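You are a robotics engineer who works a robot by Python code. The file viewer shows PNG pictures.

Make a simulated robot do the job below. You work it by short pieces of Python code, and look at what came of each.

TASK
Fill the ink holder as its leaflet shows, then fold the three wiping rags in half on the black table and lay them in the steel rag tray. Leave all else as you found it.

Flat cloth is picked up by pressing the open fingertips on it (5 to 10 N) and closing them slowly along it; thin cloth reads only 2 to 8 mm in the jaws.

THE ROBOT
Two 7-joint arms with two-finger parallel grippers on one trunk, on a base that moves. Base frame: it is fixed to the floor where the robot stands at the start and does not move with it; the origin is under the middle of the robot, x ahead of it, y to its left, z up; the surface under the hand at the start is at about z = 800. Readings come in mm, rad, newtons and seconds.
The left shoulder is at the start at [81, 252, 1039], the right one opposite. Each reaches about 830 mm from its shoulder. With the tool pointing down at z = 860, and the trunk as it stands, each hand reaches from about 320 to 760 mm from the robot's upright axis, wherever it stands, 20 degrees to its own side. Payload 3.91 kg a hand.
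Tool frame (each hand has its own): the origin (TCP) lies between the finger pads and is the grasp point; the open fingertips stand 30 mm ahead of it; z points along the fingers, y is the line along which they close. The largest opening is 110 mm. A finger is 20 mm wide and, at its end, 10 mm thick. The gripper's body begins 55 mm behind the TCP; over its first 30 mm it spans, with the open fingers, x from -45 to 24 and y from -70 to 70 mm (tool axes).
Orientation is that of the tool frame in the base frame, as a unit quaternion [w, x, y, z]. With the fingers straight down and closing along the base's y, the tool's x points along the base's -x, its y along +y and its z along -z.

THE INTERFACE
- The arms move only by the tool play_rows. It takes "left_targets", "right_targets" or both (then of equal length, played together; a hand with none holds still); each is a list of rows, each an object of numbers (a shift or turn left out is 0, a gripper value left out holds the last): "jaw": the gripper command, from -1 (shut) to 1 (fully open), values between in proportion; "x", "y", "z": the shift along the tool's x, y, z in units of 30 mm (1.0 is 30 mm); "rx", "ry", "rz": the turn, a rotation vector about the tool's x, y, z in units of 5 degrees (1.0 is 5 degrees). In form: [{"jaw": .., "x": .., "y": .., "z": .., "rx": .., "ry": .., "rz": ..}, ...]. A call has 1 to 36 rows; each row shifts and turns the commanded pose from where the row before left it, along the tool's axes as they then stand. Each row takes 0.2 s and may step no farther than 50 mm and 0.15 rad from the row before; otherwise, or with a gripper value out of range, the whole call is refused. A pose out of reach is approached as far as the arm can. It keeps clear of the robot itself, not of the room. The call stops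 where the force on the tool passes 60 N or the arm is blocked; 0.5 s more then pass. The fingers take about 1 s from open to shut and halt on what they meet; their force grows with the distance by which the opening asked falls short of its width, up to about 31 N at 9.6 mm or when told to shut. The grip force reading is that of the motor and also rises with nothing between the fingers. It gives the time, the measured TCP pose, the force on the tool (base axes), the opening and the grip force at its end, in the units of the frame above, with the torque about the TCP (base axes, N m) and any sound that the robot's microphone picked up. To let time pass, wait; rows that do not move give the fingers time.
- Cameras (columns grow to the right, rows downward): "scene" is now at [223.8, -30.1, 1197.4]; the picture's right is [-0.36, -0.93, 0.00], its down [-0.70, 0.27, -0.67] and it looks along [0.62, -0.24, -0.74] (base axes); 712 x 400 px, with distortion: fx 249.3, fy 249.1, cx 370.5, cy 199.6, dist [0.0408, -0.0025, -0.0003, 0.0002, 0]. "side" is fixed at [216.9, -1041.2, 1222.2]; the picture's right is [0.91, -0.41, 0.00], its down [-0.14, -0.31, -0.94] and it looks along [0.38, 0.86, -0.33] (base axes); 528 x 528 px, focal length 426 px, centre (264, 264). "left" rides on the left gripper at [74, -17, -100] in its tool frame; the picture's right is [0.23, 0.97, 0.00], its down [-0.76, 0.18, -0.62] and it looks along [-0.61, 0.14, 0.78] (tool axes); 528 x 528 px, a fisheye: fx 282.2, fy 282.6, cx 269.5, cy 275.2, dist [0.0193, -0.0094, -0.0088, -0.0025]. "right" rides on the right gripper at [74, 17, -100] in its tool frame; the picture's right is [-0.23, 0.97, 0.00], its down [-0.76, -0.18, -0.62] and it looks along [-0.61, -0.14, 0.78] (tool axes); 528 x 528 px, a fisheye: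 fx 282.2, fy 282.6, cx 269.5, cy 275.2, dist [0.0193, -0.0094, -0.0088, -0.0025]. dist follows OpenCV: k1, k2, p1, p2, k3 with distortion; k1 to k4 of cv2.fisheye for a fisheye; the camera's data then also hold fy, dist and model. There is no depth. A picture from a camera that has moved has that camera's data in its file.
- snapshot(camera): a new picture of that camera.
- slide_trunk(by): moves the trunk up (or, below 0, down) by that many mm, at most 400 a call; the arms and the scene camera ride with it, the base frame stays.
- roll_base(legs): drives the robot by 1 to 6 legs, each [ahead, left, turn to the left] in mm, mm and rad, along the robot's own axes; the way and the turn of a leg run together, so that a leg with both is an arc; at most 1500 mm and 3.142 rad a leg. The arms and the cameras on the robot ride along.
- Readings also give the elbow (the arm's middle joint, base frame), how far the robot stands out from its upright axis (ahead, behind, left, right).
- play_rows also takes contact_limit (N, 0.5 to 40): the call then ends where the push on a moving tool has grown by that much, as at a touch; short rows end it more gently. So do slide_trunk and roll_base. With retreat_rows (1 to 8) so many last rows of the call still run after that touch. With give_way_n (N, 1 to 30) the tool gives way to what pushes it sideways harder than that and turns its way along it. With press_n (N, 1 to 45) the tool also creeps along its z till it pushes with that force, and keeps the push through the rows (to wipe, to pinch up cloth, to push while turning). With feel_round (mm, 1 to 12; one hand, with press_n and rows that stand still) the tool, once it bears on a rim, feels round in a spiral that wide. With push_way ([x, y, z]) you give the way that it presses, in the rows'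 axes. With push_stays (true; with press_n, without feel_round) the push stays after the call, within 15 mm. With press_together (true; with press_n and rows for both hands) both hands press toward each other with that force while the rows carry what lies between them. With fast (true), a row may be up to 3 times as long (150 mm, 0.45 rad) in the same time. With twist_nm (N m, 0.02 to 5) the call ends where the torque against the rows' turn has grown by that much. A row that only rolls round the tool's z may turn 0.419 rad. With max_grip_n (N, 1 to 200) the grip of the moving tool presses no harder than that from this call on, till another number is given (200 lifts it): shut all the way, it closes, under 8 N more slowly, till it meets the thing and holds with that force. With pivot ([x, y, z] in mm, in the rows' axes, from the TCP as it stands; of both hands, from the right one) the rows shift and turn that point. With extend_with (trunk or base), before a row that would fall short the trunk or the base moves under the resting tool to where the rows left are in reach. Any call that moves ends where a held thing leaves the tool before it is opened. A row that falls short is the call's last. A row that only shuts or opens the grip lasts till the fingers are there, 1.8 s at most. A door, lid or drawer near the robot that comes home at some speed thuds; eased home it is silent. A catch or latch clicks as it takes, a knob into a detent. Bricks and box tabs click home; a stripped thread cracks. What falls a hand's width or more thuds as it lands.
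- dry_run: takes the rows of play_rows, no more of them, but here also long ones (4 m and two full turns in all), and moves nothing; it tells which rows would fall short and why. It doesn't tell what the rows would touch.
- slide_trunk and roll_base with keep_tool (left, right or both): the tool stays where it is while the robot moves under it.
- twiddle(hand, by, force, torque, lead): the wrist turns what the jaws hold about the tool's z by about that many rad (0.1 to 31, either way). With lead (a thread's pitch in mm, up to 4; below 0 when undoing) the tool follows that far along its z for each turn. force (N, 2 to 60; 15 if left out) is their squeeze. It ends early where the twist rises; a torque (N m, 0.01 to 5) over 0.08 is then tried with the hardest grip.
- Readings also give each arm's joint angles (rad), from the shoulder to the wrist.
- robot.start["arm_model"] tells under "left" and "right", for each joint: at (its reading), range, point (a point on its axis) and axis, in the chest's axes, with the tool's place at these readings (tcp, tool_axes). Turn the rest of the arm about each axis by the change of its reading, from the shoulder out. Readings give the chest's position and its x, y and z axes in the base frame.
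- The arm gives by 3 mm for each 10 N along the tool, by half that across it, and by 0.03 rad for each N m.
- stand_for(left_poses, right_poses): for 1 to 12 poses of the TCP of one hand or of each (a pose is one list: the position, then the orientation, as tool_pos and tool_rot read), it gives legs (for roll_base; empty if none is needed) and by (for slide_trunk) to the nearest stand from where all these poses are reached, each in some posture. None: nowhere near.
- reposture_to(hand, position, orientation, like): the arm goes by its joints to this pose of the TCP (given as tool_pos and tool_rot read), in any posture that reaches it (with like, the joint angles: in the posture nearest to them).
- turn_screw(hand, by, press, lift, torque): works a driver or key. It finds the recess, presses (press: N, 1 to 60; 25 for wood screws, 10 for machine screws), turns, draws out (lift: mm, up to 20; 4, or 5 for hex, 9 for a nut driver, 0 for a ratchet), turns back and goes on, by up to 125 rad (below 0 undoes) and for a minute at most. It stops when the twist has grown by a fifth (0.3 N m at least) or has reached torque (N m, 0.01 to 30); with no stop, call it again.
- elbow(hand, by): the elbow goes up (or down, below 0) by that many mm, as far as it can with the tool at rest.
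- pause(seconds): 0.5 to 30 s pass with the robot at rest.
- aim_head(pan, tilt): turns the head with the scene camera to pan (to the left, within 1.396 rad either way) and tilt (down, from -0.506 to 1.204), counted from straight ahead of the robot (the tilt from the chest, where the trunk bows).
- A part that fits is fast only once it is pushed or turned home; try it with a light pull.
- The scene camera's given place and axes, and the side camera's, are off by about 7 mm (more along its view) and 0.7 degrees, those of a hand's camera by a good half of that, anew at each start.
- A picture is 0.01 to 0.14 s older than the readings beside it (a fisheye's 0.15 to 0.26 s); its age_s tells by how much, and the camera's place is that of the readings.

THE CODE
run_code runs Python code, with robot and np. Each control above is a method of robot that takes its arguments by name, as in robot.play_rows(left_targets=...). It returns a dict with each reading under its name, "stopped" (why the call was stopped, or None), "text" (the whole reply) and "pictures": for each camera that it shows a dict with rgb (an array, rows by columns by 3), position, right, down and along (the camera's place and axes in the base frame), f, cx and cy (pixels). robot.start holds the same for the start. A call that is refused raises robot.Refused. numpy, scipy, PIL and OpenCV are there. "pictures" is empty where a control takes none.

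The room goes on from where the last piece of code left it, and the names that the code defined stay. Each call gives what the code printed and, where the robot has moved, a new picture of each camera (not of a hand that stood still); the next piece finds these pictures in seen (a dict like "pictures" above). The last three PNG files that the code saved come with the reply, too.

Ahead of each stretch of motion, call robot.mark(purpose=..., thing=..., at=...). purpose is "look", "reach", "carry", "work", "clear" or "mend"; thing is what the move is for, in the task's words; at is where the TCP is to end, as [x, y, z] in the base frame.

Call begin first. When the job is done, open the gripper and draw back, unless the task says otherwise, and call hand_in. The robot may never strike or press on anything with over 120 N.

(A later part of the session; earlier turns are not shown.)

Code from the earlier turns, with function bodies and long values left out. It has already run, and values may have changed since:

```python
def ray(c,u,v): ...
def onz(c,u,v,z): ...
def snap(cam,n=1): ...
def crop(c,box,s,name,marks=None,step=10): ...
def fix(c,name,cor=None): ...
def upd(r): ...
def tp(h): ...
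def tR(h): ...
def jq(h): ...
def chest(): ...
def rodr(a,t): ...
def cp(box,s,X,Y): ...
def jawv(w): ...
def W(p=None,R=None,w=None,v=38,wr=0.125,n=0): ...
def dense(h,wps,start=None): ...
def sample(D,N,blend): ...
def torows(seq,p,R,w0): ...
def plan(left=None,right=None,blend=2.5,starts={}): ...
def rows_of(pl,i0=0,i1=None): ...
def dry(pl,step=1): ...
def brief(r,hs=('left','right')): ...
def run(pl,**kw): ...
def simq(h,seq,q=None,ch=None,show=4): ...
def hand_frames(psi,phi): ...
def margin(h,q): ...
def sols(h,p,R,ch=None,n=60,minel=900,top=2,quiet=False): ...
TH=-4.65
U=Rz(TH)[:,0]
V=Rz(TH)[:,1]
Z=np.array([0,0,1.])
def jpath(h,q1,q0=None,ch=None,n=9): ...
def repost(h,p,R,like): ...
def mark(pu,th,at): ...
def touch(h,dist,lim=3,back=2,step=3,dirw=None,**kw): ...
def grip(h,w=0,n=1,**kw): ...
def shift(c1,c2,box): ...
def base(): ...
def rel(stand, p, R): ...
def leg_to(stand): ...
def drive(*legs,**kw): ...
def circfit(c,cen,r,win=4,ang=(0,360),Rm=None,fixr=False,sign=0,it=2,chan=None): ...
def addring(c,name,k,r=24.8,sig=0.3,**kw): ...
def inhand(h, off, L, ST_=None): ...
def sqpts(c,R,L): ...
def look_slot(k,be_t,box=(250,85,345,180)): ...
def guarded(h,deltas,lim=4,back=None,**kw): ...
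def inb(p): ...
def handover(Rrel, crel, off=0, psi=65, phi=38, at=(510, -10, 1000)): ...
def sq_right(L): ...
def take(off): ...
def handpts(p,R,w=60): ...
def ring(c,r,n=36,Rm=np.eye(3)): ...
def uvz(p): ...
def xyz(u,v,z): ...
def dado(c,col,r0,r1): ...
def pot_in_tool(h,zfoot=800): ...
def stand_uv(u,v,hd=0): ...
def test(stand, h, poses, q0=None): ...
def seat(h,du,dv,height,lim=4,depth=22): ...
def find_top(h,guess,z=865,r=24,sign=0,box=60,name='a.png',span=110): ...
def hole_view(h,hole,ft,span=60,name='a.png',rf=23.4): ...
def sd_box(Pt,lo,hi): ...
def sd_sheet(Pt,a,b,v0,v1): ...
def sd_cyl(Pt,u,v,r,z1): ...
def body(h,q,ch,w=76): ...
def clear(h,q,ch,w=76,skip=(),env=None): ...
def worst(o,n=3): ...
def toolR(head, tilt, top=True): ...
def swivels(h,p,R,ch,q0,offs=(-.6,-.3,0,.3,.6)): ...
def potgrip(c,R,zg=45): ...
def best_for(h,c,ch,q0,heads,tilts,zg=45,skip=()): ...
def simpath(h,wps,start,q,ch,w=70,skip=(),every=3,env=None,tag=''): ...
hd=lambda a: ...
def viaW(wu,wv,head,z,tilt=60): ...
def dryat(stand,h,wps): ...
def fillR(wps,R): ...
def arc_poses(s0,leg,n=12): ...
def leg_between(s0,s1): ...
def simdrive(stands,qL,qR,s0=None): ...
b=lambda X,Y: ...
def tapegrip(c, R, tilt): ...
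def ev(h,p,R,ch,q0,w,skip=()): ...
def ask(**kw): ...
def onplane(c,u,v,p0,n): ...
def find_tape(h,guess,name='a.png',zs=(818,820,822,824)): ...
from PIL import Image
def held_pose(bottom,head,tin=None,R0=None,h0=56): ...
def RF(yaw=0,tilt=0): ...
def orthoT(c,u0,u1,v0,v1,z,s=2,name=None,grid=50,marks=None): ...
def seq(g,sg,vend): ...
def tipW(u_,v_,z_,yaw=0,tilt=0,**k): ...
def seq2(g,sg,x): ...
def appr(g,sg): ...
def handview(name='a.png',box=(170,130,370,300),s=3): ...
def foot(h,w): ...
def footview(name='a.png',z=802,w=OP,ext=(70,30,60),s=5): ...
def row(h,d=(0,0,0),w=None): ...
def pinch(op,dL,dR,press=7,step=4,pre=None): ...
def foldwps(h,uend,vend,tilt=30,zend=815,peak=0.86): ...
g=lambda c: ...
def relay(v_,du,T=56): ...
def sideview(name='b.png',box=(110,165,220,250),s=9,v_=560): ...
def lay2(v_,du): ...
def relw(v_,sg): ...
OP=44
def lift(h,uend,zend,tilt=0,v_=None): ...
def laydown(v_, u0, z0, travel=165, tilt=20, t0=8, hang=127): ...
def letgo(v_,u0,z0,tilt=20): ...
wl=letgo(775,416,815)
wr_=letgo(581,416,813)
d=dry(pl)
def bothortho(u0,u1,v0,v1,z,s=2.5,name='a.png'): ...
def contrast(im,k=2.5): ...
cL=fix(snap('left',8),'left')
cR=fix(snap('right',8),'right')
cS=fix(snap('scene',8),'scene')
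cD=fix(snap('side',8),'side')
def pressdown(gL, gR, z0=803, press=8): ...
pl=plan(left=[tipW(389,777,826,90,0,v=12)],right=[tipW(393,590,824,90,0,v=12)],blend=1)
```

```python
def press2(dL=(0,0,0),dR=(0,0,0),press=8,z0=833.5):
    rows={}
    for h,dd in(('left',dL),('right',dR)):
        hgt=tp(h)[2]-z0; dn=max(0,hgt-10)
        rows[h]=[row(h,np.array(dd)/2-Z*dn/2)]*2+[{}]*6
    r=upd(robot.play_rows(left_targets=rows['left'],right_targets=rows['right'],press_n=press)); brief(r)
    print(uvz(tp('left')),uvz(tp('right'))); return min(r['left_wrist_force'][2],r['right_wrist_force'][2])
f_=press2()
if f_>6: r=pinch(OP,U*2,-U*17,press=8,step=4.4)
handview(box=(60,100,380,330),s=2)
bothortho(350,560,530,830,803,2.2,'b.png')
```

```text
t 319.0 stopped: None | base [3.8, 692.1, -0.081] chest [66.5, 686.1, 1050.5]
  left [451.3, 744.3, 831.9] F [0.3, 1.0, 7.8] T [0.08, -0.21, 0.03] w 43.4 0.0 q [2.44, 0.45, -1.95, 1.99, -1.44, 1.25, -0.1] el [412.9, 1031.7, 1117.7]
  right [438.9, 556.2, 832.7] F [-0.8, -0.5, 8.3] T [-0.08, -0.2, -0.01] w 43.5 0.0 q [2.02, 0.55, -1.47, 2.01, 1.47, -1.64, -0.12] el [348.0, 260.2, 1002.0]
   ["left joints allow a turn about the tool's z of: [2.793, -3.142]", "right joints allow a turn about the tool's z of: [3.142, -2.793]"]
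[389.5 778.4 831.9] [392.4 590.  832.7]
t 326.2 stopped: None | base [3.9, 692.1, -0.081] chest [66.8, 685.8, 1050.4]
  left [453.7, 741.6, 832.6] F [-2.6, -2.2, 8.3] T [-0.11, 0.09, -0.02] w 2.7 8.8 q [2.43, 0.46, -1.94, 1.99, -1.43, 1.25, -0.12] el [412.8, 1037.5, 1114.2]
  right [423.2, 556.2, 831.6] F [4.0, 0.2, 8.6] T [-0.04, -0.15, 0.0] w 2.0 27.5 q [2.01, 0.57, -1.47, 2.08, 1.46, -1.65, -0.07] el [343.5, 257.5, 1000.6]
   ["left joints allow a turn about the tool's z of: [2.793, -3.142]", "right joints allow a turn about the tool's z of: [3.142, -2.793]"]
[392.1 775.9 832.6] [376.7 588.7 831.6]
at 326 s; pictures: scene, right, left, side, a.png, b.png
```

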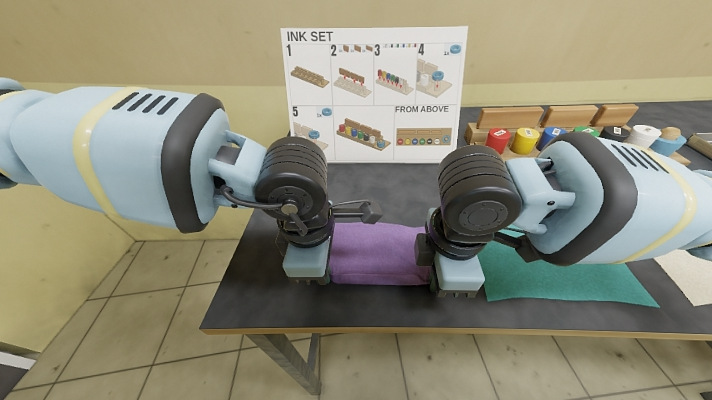

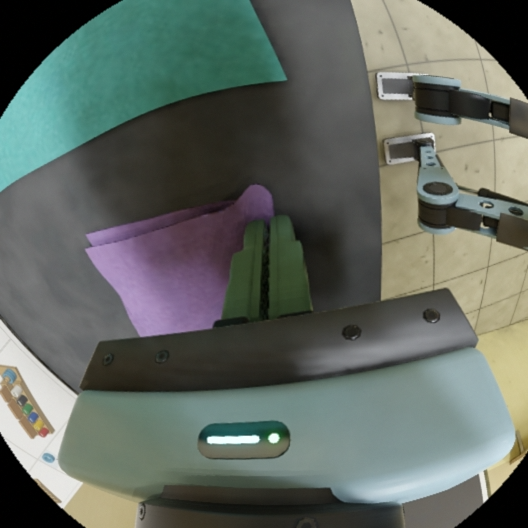

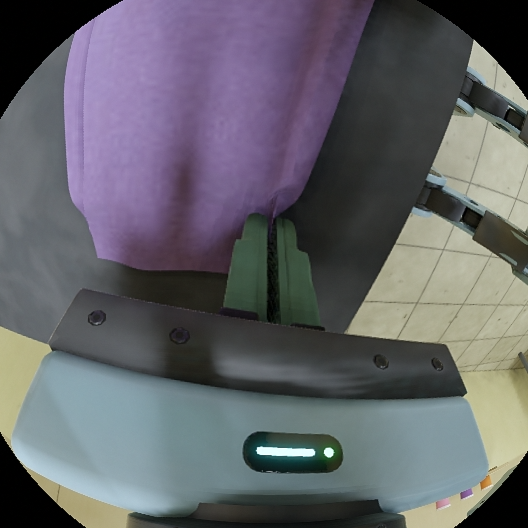

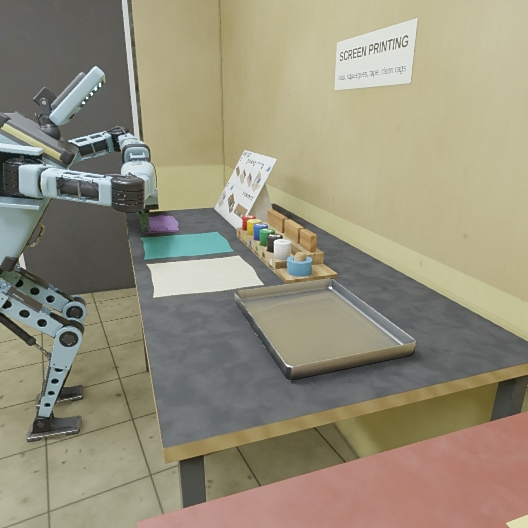

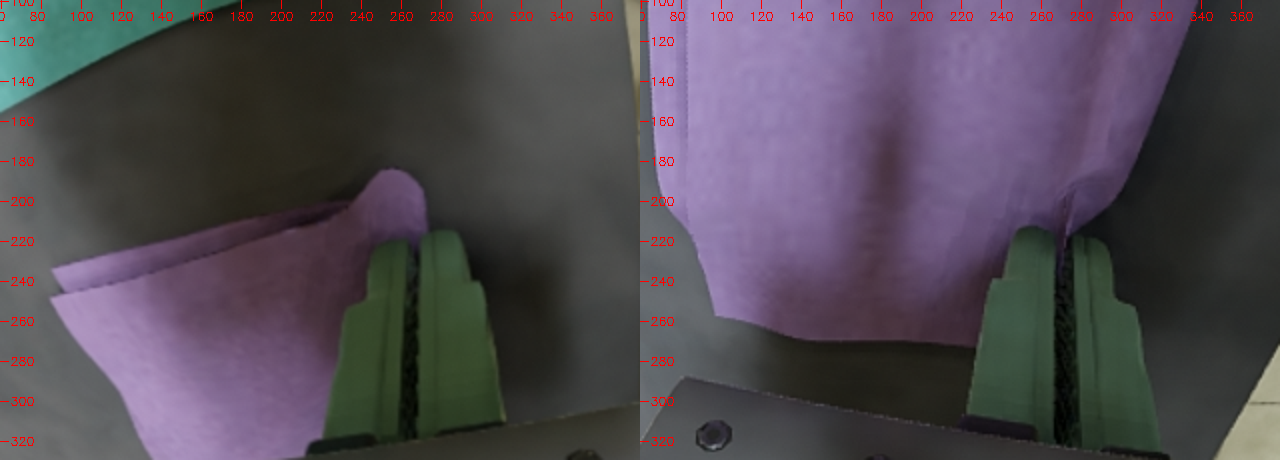

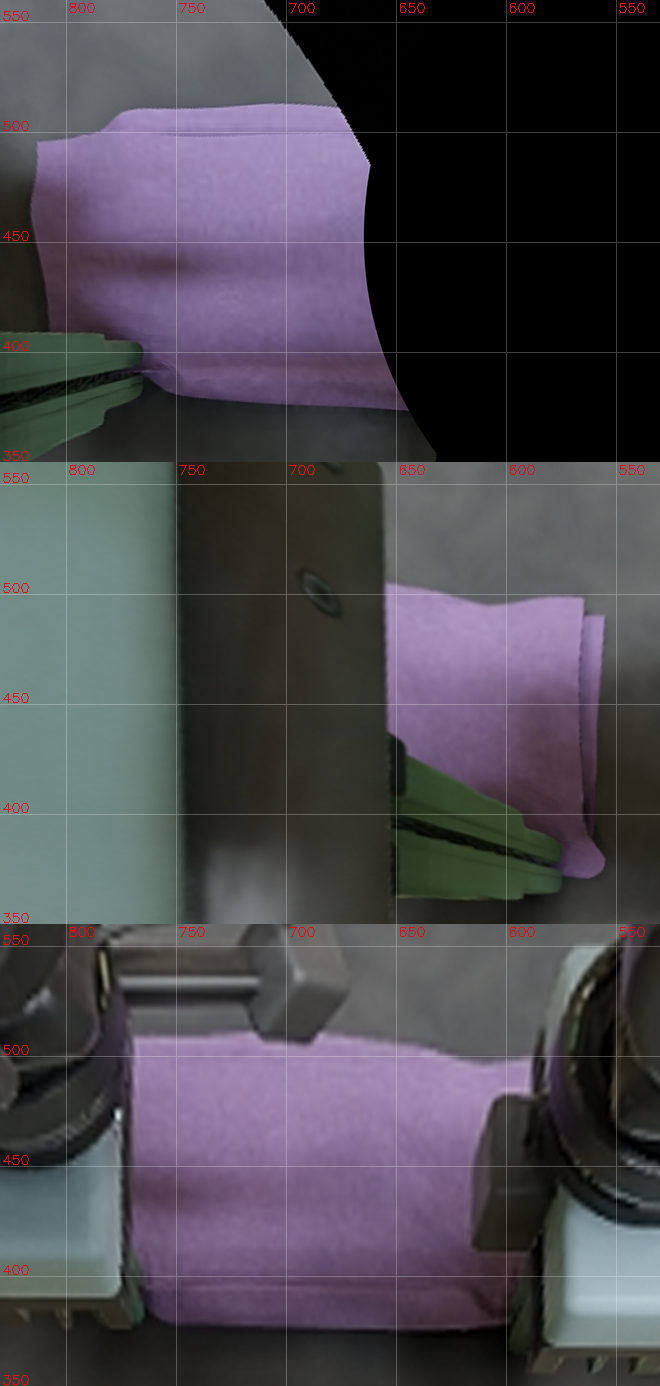

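```python
def lift2(h,v_,uend,zend=1008,tilt=8):
    u0,v0,z0=uvz(tp(h)); return [tipW(u0+4,v0,z0-30+14,90,0,v=9),tipW(490,v_,925,90,tilt/2,v=26),tipW(uend,v_,zend,90,tilt,v=24)]
wl=lift2('left',775,560); wr_=lift2('right',589,560)
qs=[simpath(h,w_,(tp(h),tR(h),0),jq(h),chest(),w=3,skip=(('table','finger'),),tag=h)[0] for h,w_ in(('left',wl),('right',wr_))]
STR=stand_uv(105,-282,0); legs=simdrive([STR],*qs)
pl=plan(left=wl,right=wr_,blend=2.5); d=dry(pl)
if 'short' not in d['text']:
    mark('carry','purple rag',xyz(585,-383,845)); r=run(pl)
cS=fix(snap('scene',4),'scene'); crop(cS,(280,70,480,230),4,'a.png'); sideview(box=(130,130,240,245),s=7)
```

```text
left 15 err 0.3 margins [0.34, 0.67, 0.63, 0.53, 1.44, 0.42, 2.34] q [2.63, 0.26, -1.77, 1.21, -1.23, 1.58, -0.66] el [ 323. 1000. 1183.] [('table/body', 87), ('table/wrist', 111), ('table/cam', 118), ('table/fore', 169), ('leaf/finger', 223)]
right 15 err 0.1 margins [0.59, 0.71, 1.1, 0.44, 1.28, 0.17, 2.38] q [2.38, 0.3, -1.34, 1.24, 1.56, -1.84, -0.62] el [ 345.  366. 1117.] [('table/body', 86), ('table/wrist', 110), ('table/elbow', 115), ('table/cam', 116), ('table/fore', 136)]
leg [ 157.1 -972.1   -0. ] body-table 159 legs-frame 189 [('squee/lfinger', 130), ('pots/lfinger', 132), ('pots/rfinger', 133), ('peg/lfinger', 142)]
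dry 15 rows: every row is in reach
t 329.6 stopped: None | base [3.9, 692.1, -0.081] chest [67.5, 686.7, 1052.6]
  left [615.6, 729.2, 1034.9] F [1.1, 1.0, -0.1] T [0.01, 0.06, 0.02] w 2.9 8.9 q [2.62, 0.27, -1.78, 1.22, -1.24, 1.58, -0.65] el [404.0, 973.2, 1180.6]
  right [601.7, 544.4, 1032.1] F [-0.1, -0.5, -0.9] T [-0.03, 0.02, 0.03] w 1.9 27.2 q [2.4, 0.31, -1.39, 1.24, 1.6, -1.81, -0.62] el [373.7, 341.0, 1125.4]
   ["left joints allow a turn about the tool's z of: [2.269, -3.84]", "right joints allow a turn about the tool's z of: [3.665, -2.269]"]
  err left [-1.2  1.8 -2.8] [0.71, 0.1, 0.31]
  err right [-0.   2.4 -5.6] [0.09, 0.62, 0.19]
at 330 s; pictures: scene, right, left, side, a.png, b.png
```

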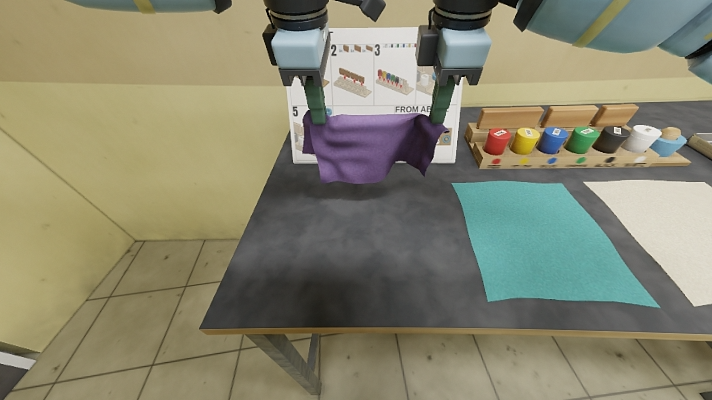

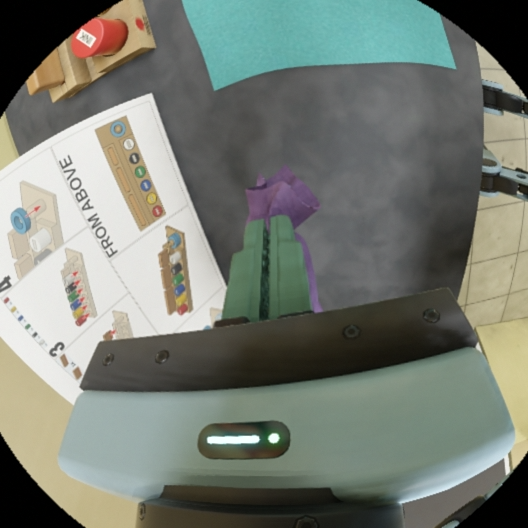

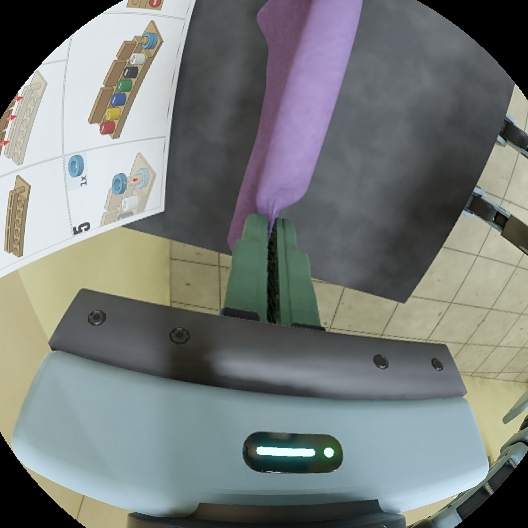

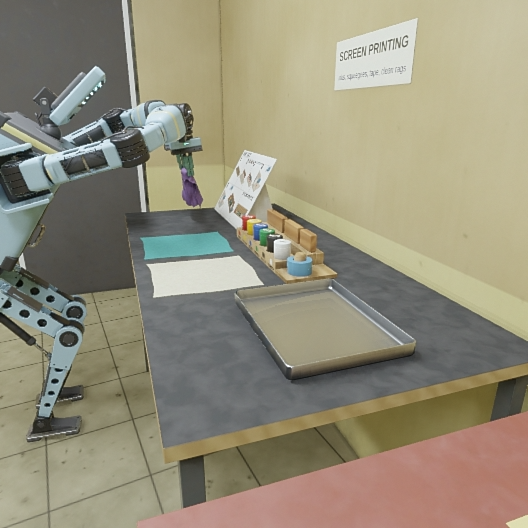

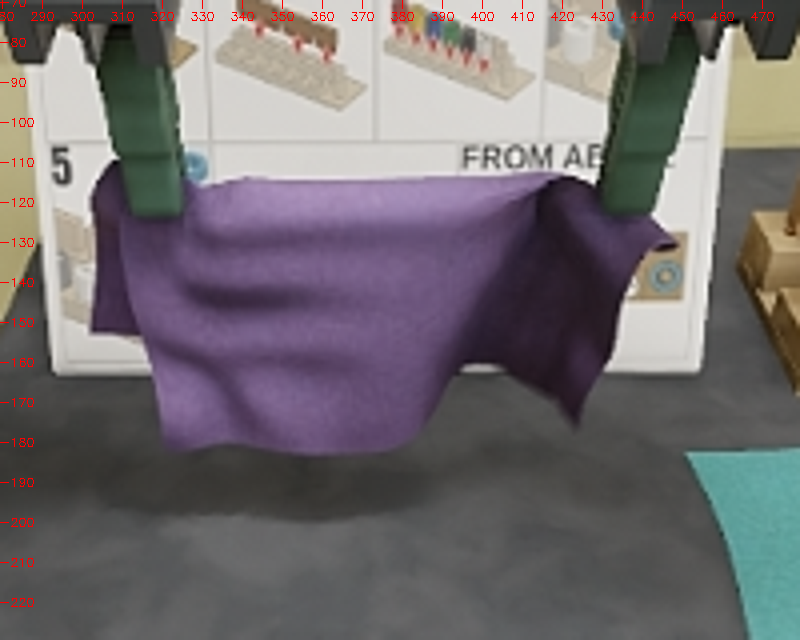

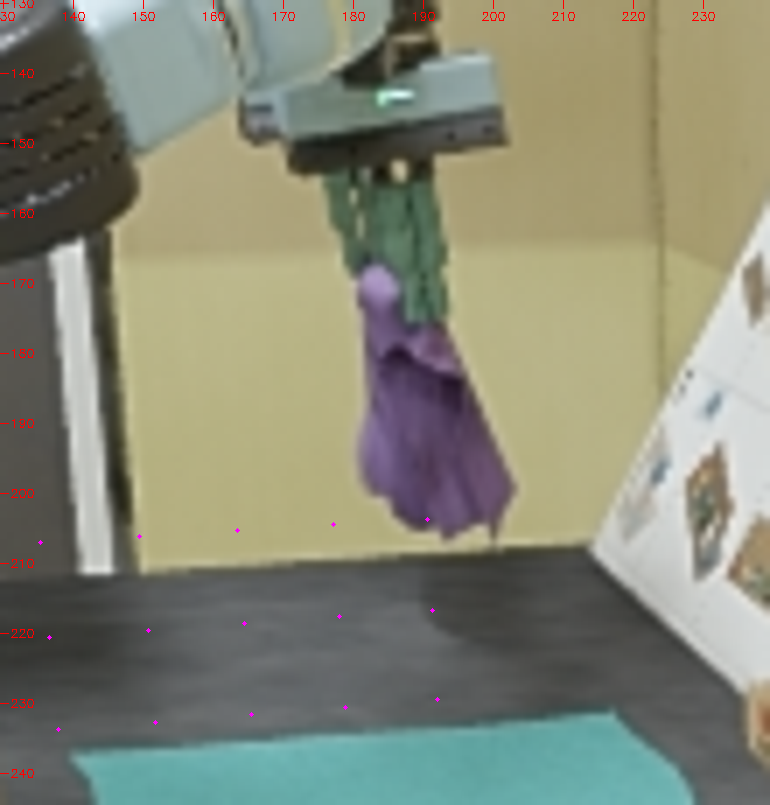

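```python
cS=fix(snap('scene',4),'scene'); cD=fix(snap('side',4),'side'); cR=fix(snap('right',4),'right'); cL=fix(snap('left',4),'left')
g=lambda c:dict(c,rgb=(255*(c['rgb']/255.)**0.65).astype('uint8'))
crop(g(cS),(280,90,480,200),5,'a.png'); crop(g(cR),(220,140,340,320),6,'b.png'); crop(g(cD),(170,160,215,215),16,'c.png',step=5)
def onu(c,px,py,u_):
    d_=np.ravel(ray(c,px,py)); o=c['position']; return uvz(o+d_*(u_-o@U)/(d_@U))
for px in((321,182),(303,153),(360,183),(423,177),(400,160),(448,131)): print(px,[onu(cS,*px,u_).round().tolist() for u_ in(540,560,580,600)])
print(uvz(tp('left')),uvz(tp('right')))
```

```text
(321, 182) [[540.0, 790.0, 886.0], [560.0, 795.0, 869.0], [580.0, 801.0, 851.0], [600.0, 806.0, 833.0]]
(303, 153) [[540.0, 810.0, 952.0], [560.0, 817.0, 938.0], [580.0, 823.0, 924.0], [600.0, 830.0, 910.0]]
(360, 183) [[540.0, 716.0, 883.0], [560.0, 717.0, 866.0], [580.0, 719.0, 848.0], [600.0, 720.0, 830.0]]
(423, 177) [[540.0, 598.0, 898.0], [560.0, 593.0, 881.0], [580.0, 588.0, 864.0], [600.0, 583.0, 847.0]]
(400, 160) [[540.0, 644.0, 937.0], [560.0, 641.0, 922.0], [580.0, 639.0, 907.0], [600.0, 636.0, 892.0]]
(448, 131) [[540.0, 573.0, 992.0], [560.0, 566.0, 980.0], [580.0, 559.0, 968.0], [600.0, 553.0, 957.0]]
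[ 554.5  776.7 1034.9] [ 555.6  591.4 1032.1]
at 331 s; pictures: a.png, b.png, c.png
```

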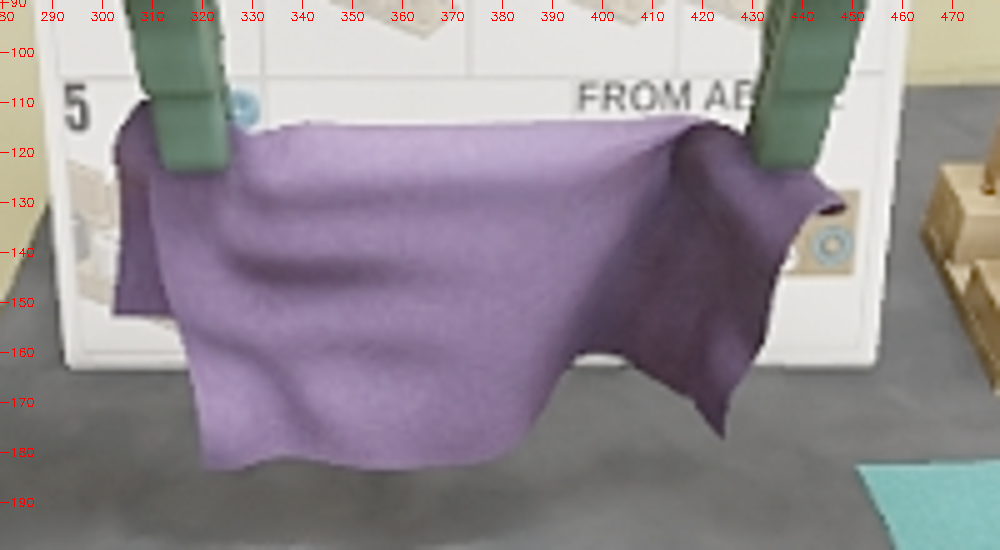

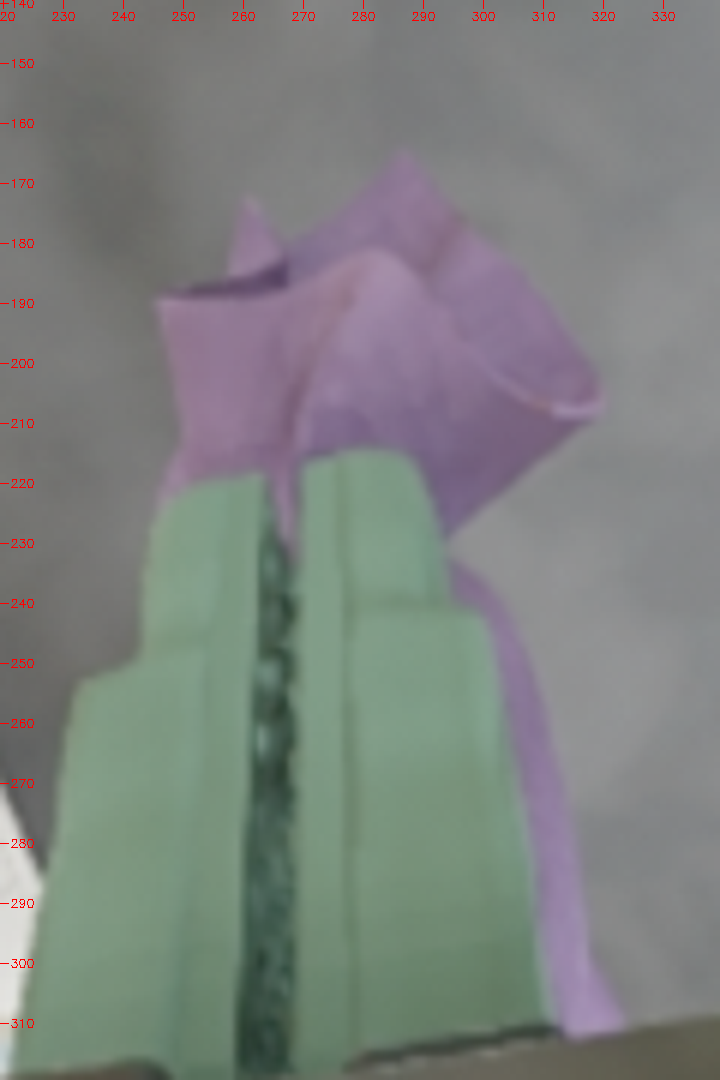

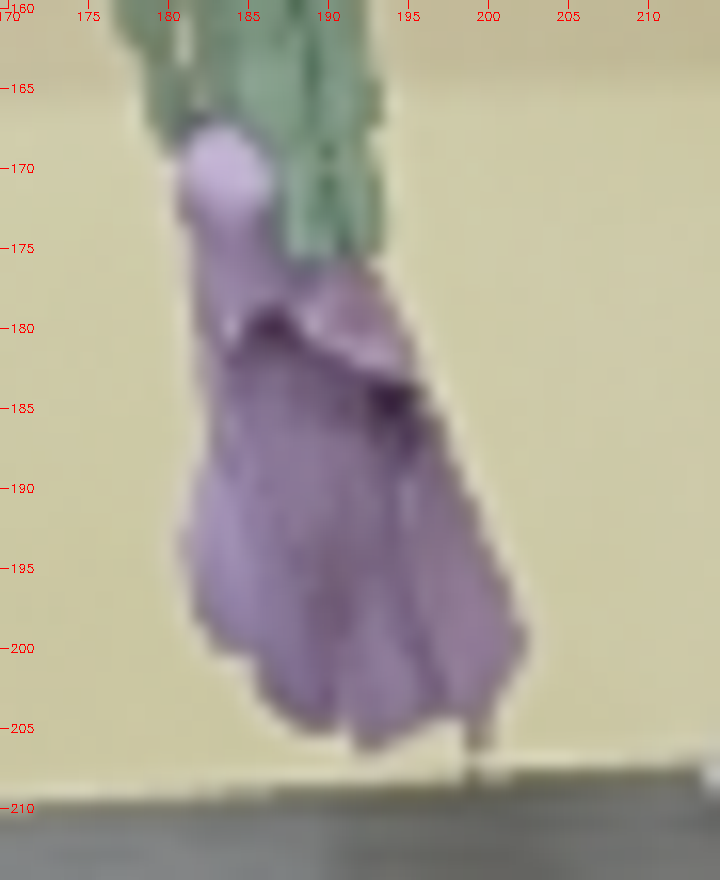

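```python
mark('carry','purple rag',xyz(585,-383,845))
r=drive(leg_to(STR))
print(uvz([*base()[:2],0]),base()[2]-TH,uvz(tp('left')),uvz(tp('right')))
cS=fix(snap('scene',4),'scene'); orthoT(cS,480,840,-520,-60,830,2.2,'a.png')
```

```text
t 340.0 stopped: None | base [81.2, -272.5, -0.09] chest [146.5, -278.8, 1051.3]
  left [694.8, -245.3, 1034.4] F [0.4, 0.2, -1.0] T [-0.02, 0.01, -0.01] w 2.9 8.9 q [2.62, 0.27, -1.78, 1.22, -1.24, 1.58, -0.64] el [483.5, 0.1, 1183.8]
  right [678.8, -429.0, 1032.7] F [-0.8, 0.1, 0.3] T [0.01, 0.07, 0.0] w 1.9 27.5 q [2.4, 0.31, -1.39, 1.24, 1.6, -1.81, -0.63] el [447.1, -635.4, 1123.0]
stands out [657.0, 315.0, 386.0, 398.0]
[ 103. -265.    0.] -0.5066201561774086 [ 712.4 -188.2 1034.4] [ 711.3 -372.6 1032.7]
at 340 s; pictures: scene, right, left, side, a.png
```

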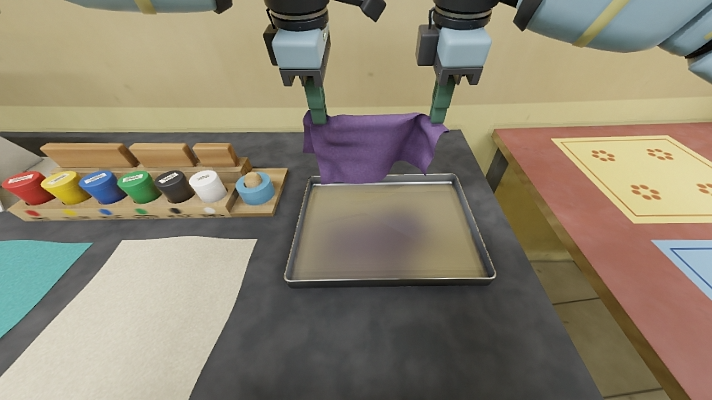

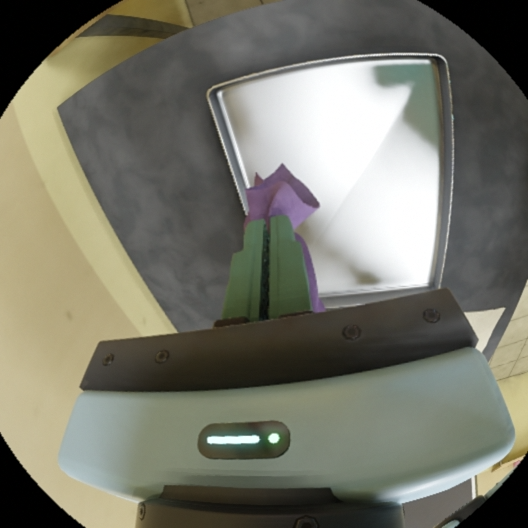

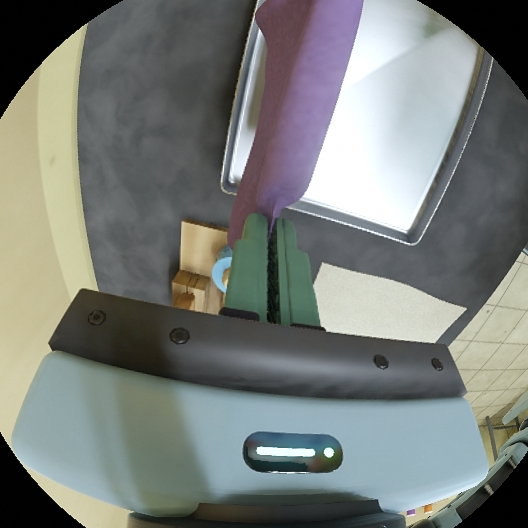

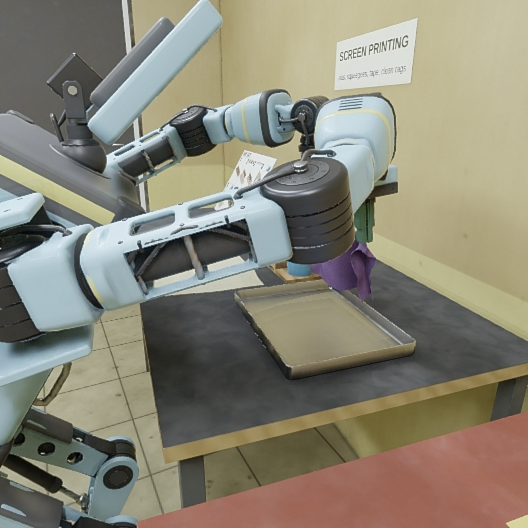

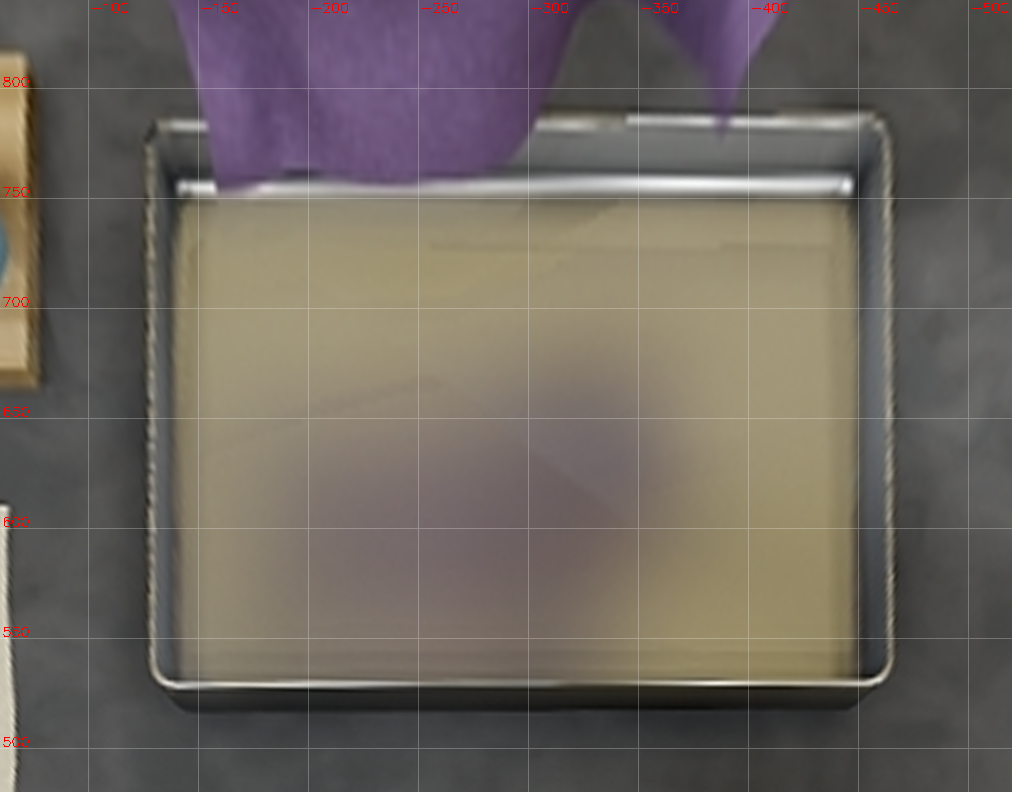

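```python
cR=fix(snap('right',3),'right'); cL=fix(snap('left',3),'left')
for z in (820,825,830): print(z,uvz(onz(cS,390,279.5,z)).round(),uvz(onz(cR,453,120,z)).round(),'|',uvz(onz(cS,420,174.5,z)).round(),uvz(onz(cR,222,160,z)).round())
def laytray(v_,z0,uend=590,u0=748,tilt=25,hang=125):
    P=[(u0,z0+hang+32,8,18),(u0-14,z0+hang+10,9,13),(u0-58,z0+hang-14,12,16),(u0-108,z0+64,18,20),(uend,z0+18,tilt,15)]
    return [tipW(u_,v_,z_,90,t_,v=s_) for u_,z_,t_,s_ in P]
wl=laytray(-203,803); wr_=laytray(-389,803)
for h,w_ in(('left',wl),('right',wr_)): simpath(h,w_,(tp(h),tR(h),0),jq(h),chest(),w=3,skip=(('table','finger'),),tag=h)
pl=plan(left=wl,right=wr_,blend=2); d=dry(pl)
if 'short' not in d['text']:
    mark('carry','purple rag',wr_[-1]['p']); r=run(pl)
bothortho(540,790,-460,-130,805,2,'a.png')
```

```text
820 [ 533. -298.  820.] [ 526. -390.  820.] | [ 795. -385.  820.] [ 797. -379.  820.]
825 [ 530. -298.  825.] [ 528. -391.  825.] | [ 789. -384.  825.] [ 796. -380.  825.]
830 [ 528. -297.  830.] [ 531. -392.  830.] | [ 783. -382.  830.] [ 794. -381.  830.]
left 20 err 0.3 margins [0.35, 0.61, 0.55, 0.38, 0.98, 0.43, 2.33] q [2.53, 0.38, -2.02, 2.13, -1.88, 1.22, 0.27] el [ 491.   79. 1145.] [('table/body', 72), ('table/wrist', 113), ('table/cam', 129), ('table/fore', 165), ('peg/finger', 171)]
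right 20 err 0.3 margins [0.58, 0.71, 0.97, 0.3, 1.26, 0.2, 2.3] q [2.11, 0.64, -1.59, 2.21, 1.08, -1.55, 0.0] el [ 465. -696. 1027.] [('table/body', 72), ('table/wrist', 113), ('table/cam', 114), ('table/fore', 145), ('table/upper', 173)]
dry 19 rows: every row is in reach
t 345.7 stopped: None | base [81.2, -272.7, -0.09] chest [146.3, -279.2, 1051.3]
  left [559.7, -248.9, 848.1] F [-0.4, -0.7, -0.3] T [0.0, 0.03, 0.01] w 2.9 9.0 q [2.52, 0.39, -2.02, 2.13, -1.88, 1.22, 0.26] el [495.2, 42.4, 1141.1]
  right [543.6, -434.9, 848.6] F [0.3, -0.2, -0.4] T [0.05, 0.03, 0.01] w 1.9 27.0 q [2.11, 0.64, -1.59, 2.21, 1.08, -1.56, -0.0] el [405.5, -731.7, 1029.8]
   ["left joints allow a turn about the tool's z of: [3.316, -3.142]", "right joints allow a turn about the tool's z of: [3.316, -3.142]"]
  err left [ 0.7  0.2 -0.1] [-0.21, 0.26, 0.04]
  err right [-0.3 -0.4  0.4] [-0.12, 0.16, -0.03]
at 346 s; pictures: scene, right, left, side, a.png
```

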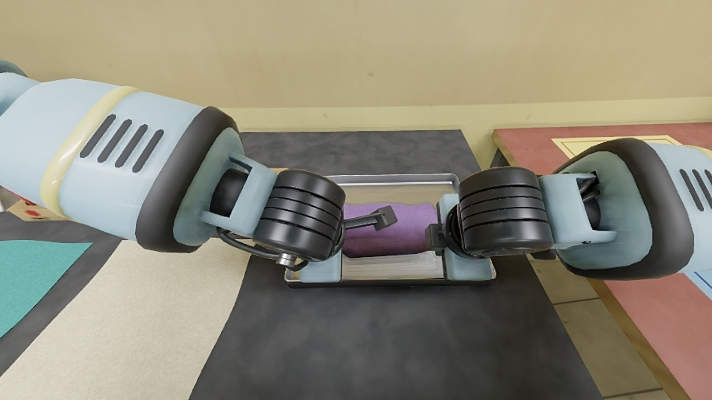

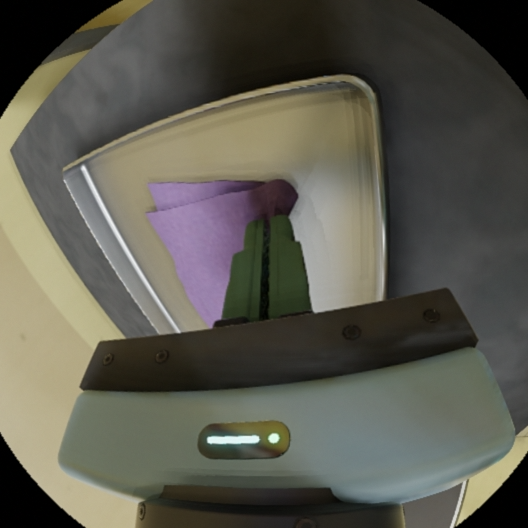

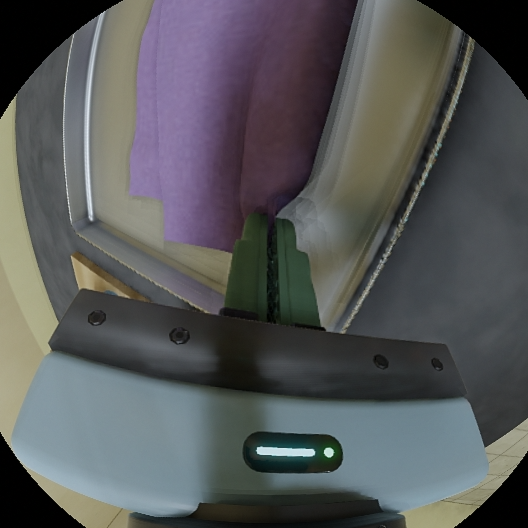

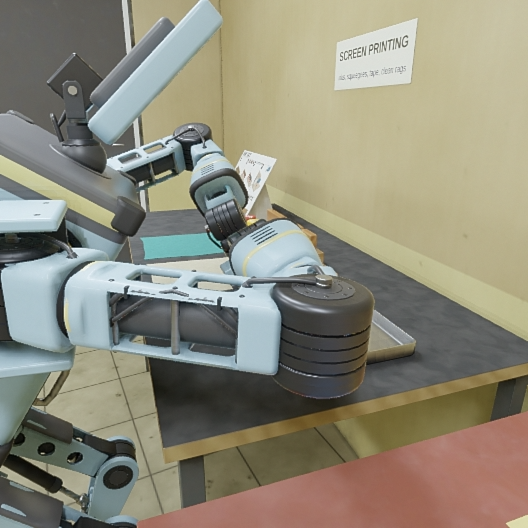

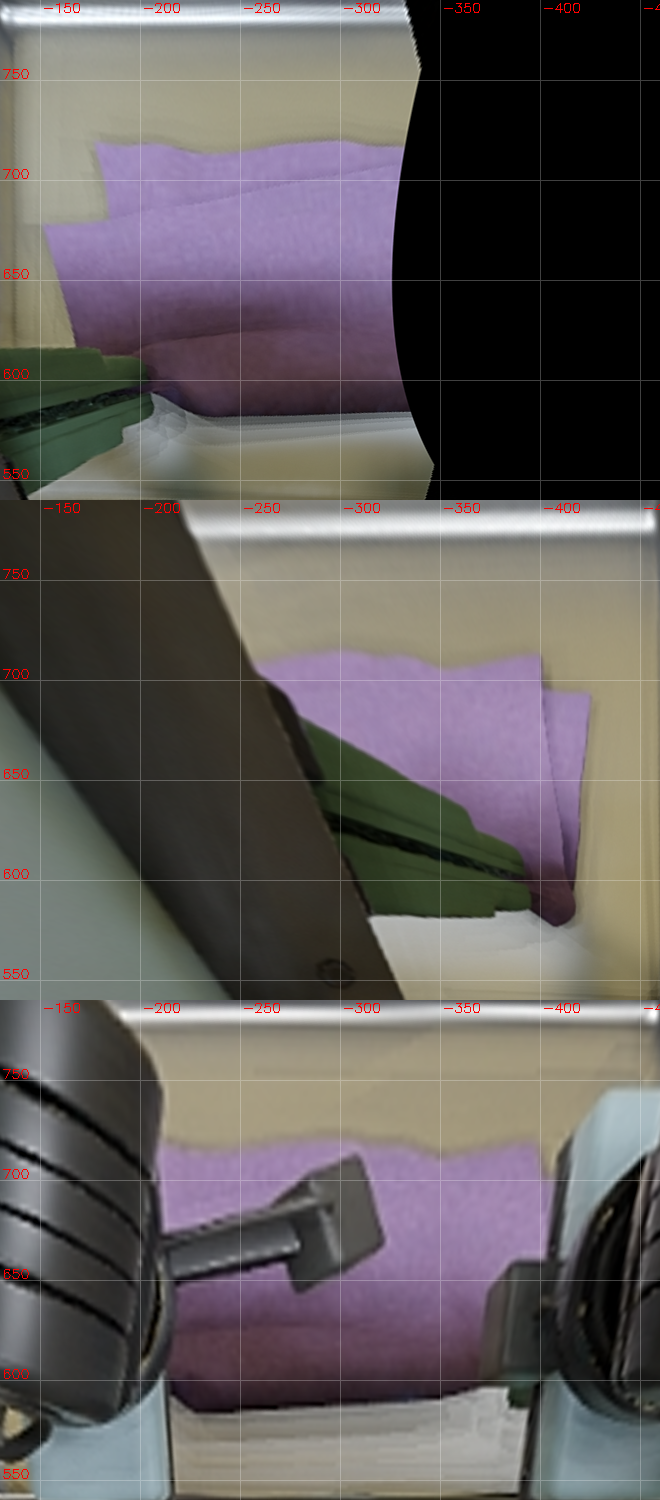

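```python
def letgo2(v_,u0,z0,tilt,end,w=22): return [tipW(u0-3,v_,z0+7,90,tilt-2,w=18,v=6),tipW(u0-8,v_,z0+24,90,tilt*0.7,w=w,v=9),tipW(u0+25,(v_+end[1])/2,z0+32,90,tilt*0.3,v=18),tipW(end[0],end[1],end[2],90,0,v=18)]
wl=letgo2(-203,590,821,25,(652,-180,826)); wr_=letgo2(-389,590,821,25,(682,-378,826))
pl=plan(left=wl,right=wr_,blend=1.5); d=dry(pl)
if 'short' not in d['text']:
    mark('mend','purple rag',wr_[-1]['p']); r=run(pl)
bothortho(540,790,-460,-130,805,2,'a.png')
```

```text
dry 12 rows: every row is in reach
t 348.6 stopped: None | base [81.2, -272.7, -0.09] chest [146.1, -279.3, 1051.3]
  left [632.8, -232.6, 857.2] F [0.0, -0.1, 0.0] T [-0.01, -0.05, 0.04] w 21.8 0.0 q [2.42, 0.38, -1.92, 1.58, -1.33, 1.33, -0.43] el [503.4, 36.8, 1115.7]
  right [649.8, -433.5, 856.3] F [0.7, 0.5, -0.6] T [0.0, -0.02, 0.02] w 21.7 0.0 q [2.12, 0.41, -1.5, 1.45, 1.53, -1.61, -0.54] el [443.9, -665.7, 1032.6]
   ["left joints allow a turn about the tool's z of: [2.443, -3.665]", "right joints allow a turn about the tool's z of: [3.491, -2.443]"]
  err left [-2.5 -0.3  1.2] [0.4, -0.1, 0.03]
  err right [ 0.7 -1.5  0.3] [0.24, -0.09, 0.19]
at 349 s; pictures: scene, right, left, side, a.png
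```

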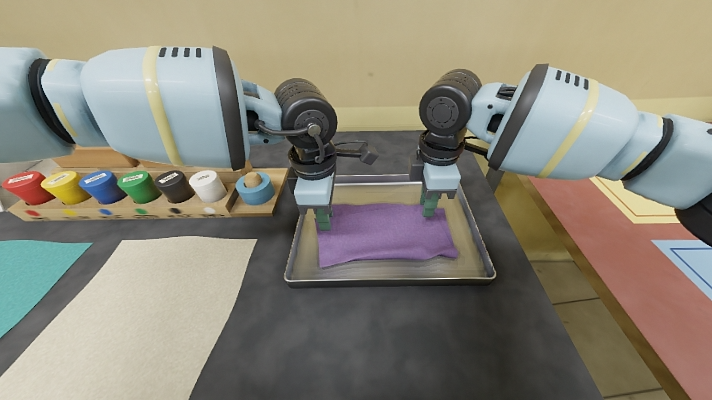

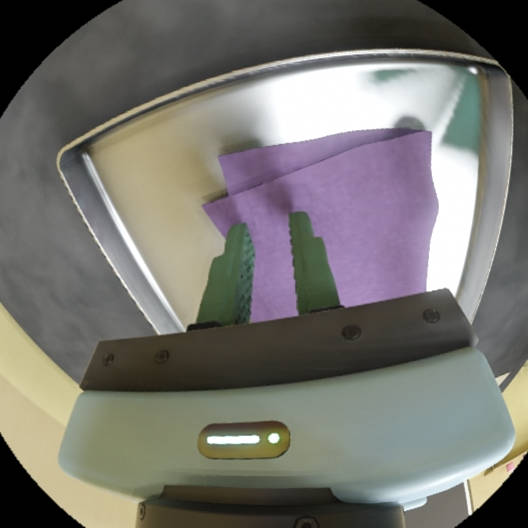

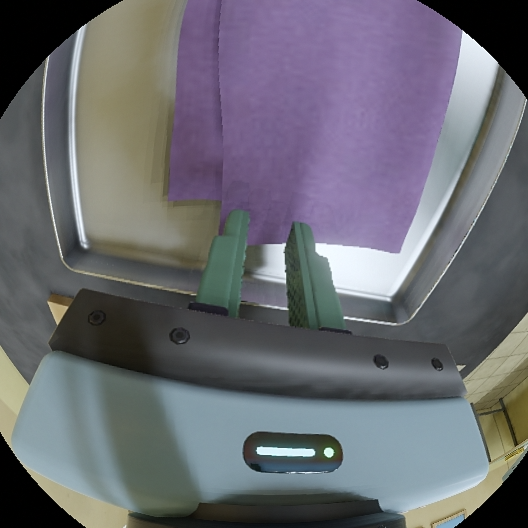

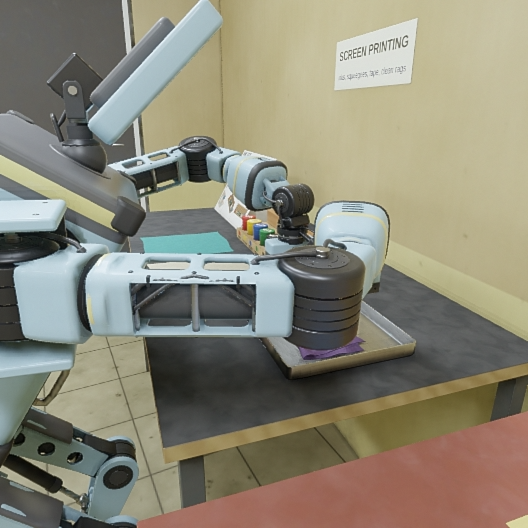

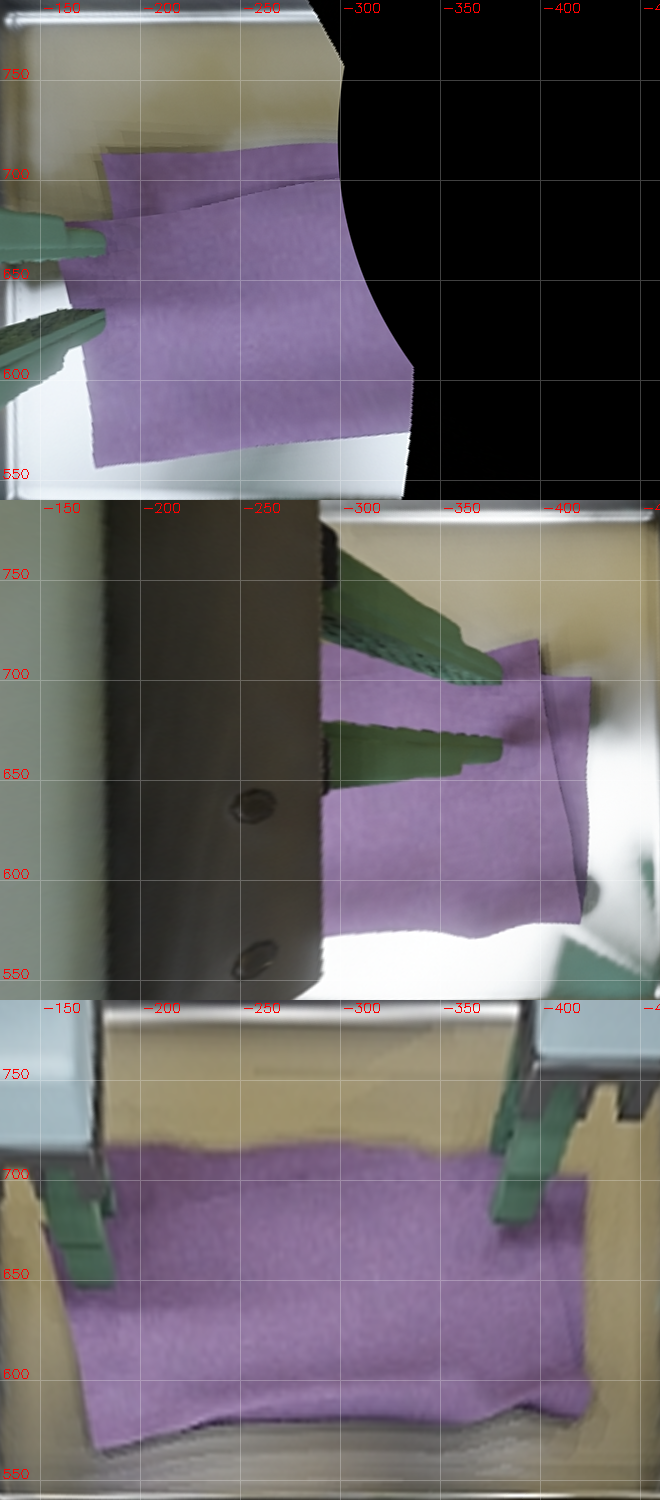

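```python
f_=press2(press=6,z0=836)
if f_>4:
    n=8; dL=U*41-V*28; dR=-U*13-V*26
    r=upd(robot.play_rows(left_targets=[row('left',dL/n)]*n,right_targets=[row('right',dR/n)]*n,press_n=5)); brief(r); print(uvz(tp('left')),uvz(tp('right')))
bothortho(540,790,-460,-130,805,2,'a.png')
```

```text
t 350.3 stopped: None | base [81.2, -272.7, -0.09] chest [144.7, -279.6, 1052.0]
  left [634.7, -233.5, 835.7] F [0.2, 1.2, 6.6] T [-0.01, -0.02, 0.04] w 22.3 0.1 q [2.38, 0.38, -1.93, 1.58, -1.36, 1.3, -0.42] el [508.2, 31.9, 1105.5]
  right [649.9, -434.2, 836.3] F [-0.9, -0.7, 5.8] T [-0.05, -0.04, 0.0] w 21.6 0.0 q [2.09, 0.41, -1.52, 1.45, 1.5, -1.59, -0.55] el [446.8, -670.2, 1022.2]
   ["left joints allow a turn about the tool's z of: [2.443, -3.665]", "right joints allow a turn about the tool's z of: [3.491, -2.443]"]
[ 651.5 -181.3  835.7] [ 683.  -380.1  836.3]
t 352.3 stopped: None | base [81.2, -272.7, -0.09] chest [144.9, -279.7, 1052.0]
  left [671.6, -264.1, 836.5] F [-0.9, -0.2, 3.9] T [-0.01, 0.0, -0.01] w 21.8 0.1 q [2.34, 0.24, -1.9, 1.33, -1.33, 1.34, -0.53] el [516.2, -8.2, 1086.7]
  right [634.1, -456.0, 837.4] F [0.8, 1.5, 5.3] T [0.01, -0.07, -0.03] w 21.6 0.1 q [2.08, 0.49, -1.51, 1.54, 1.5, -1.59, -0.53] el [434.1, -691.2, 1022.6]
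   ["left joints allow a turn about the tool's z of: [2.443, -3.84]", "right joints allow a turn about the tool's z of: [3.491, -2.443]"]
[ 690.8 -208.8  836.5] [ 669.  -403.1  837.4]
at 352 s; pictures: scene, right, left, side, a.png
```

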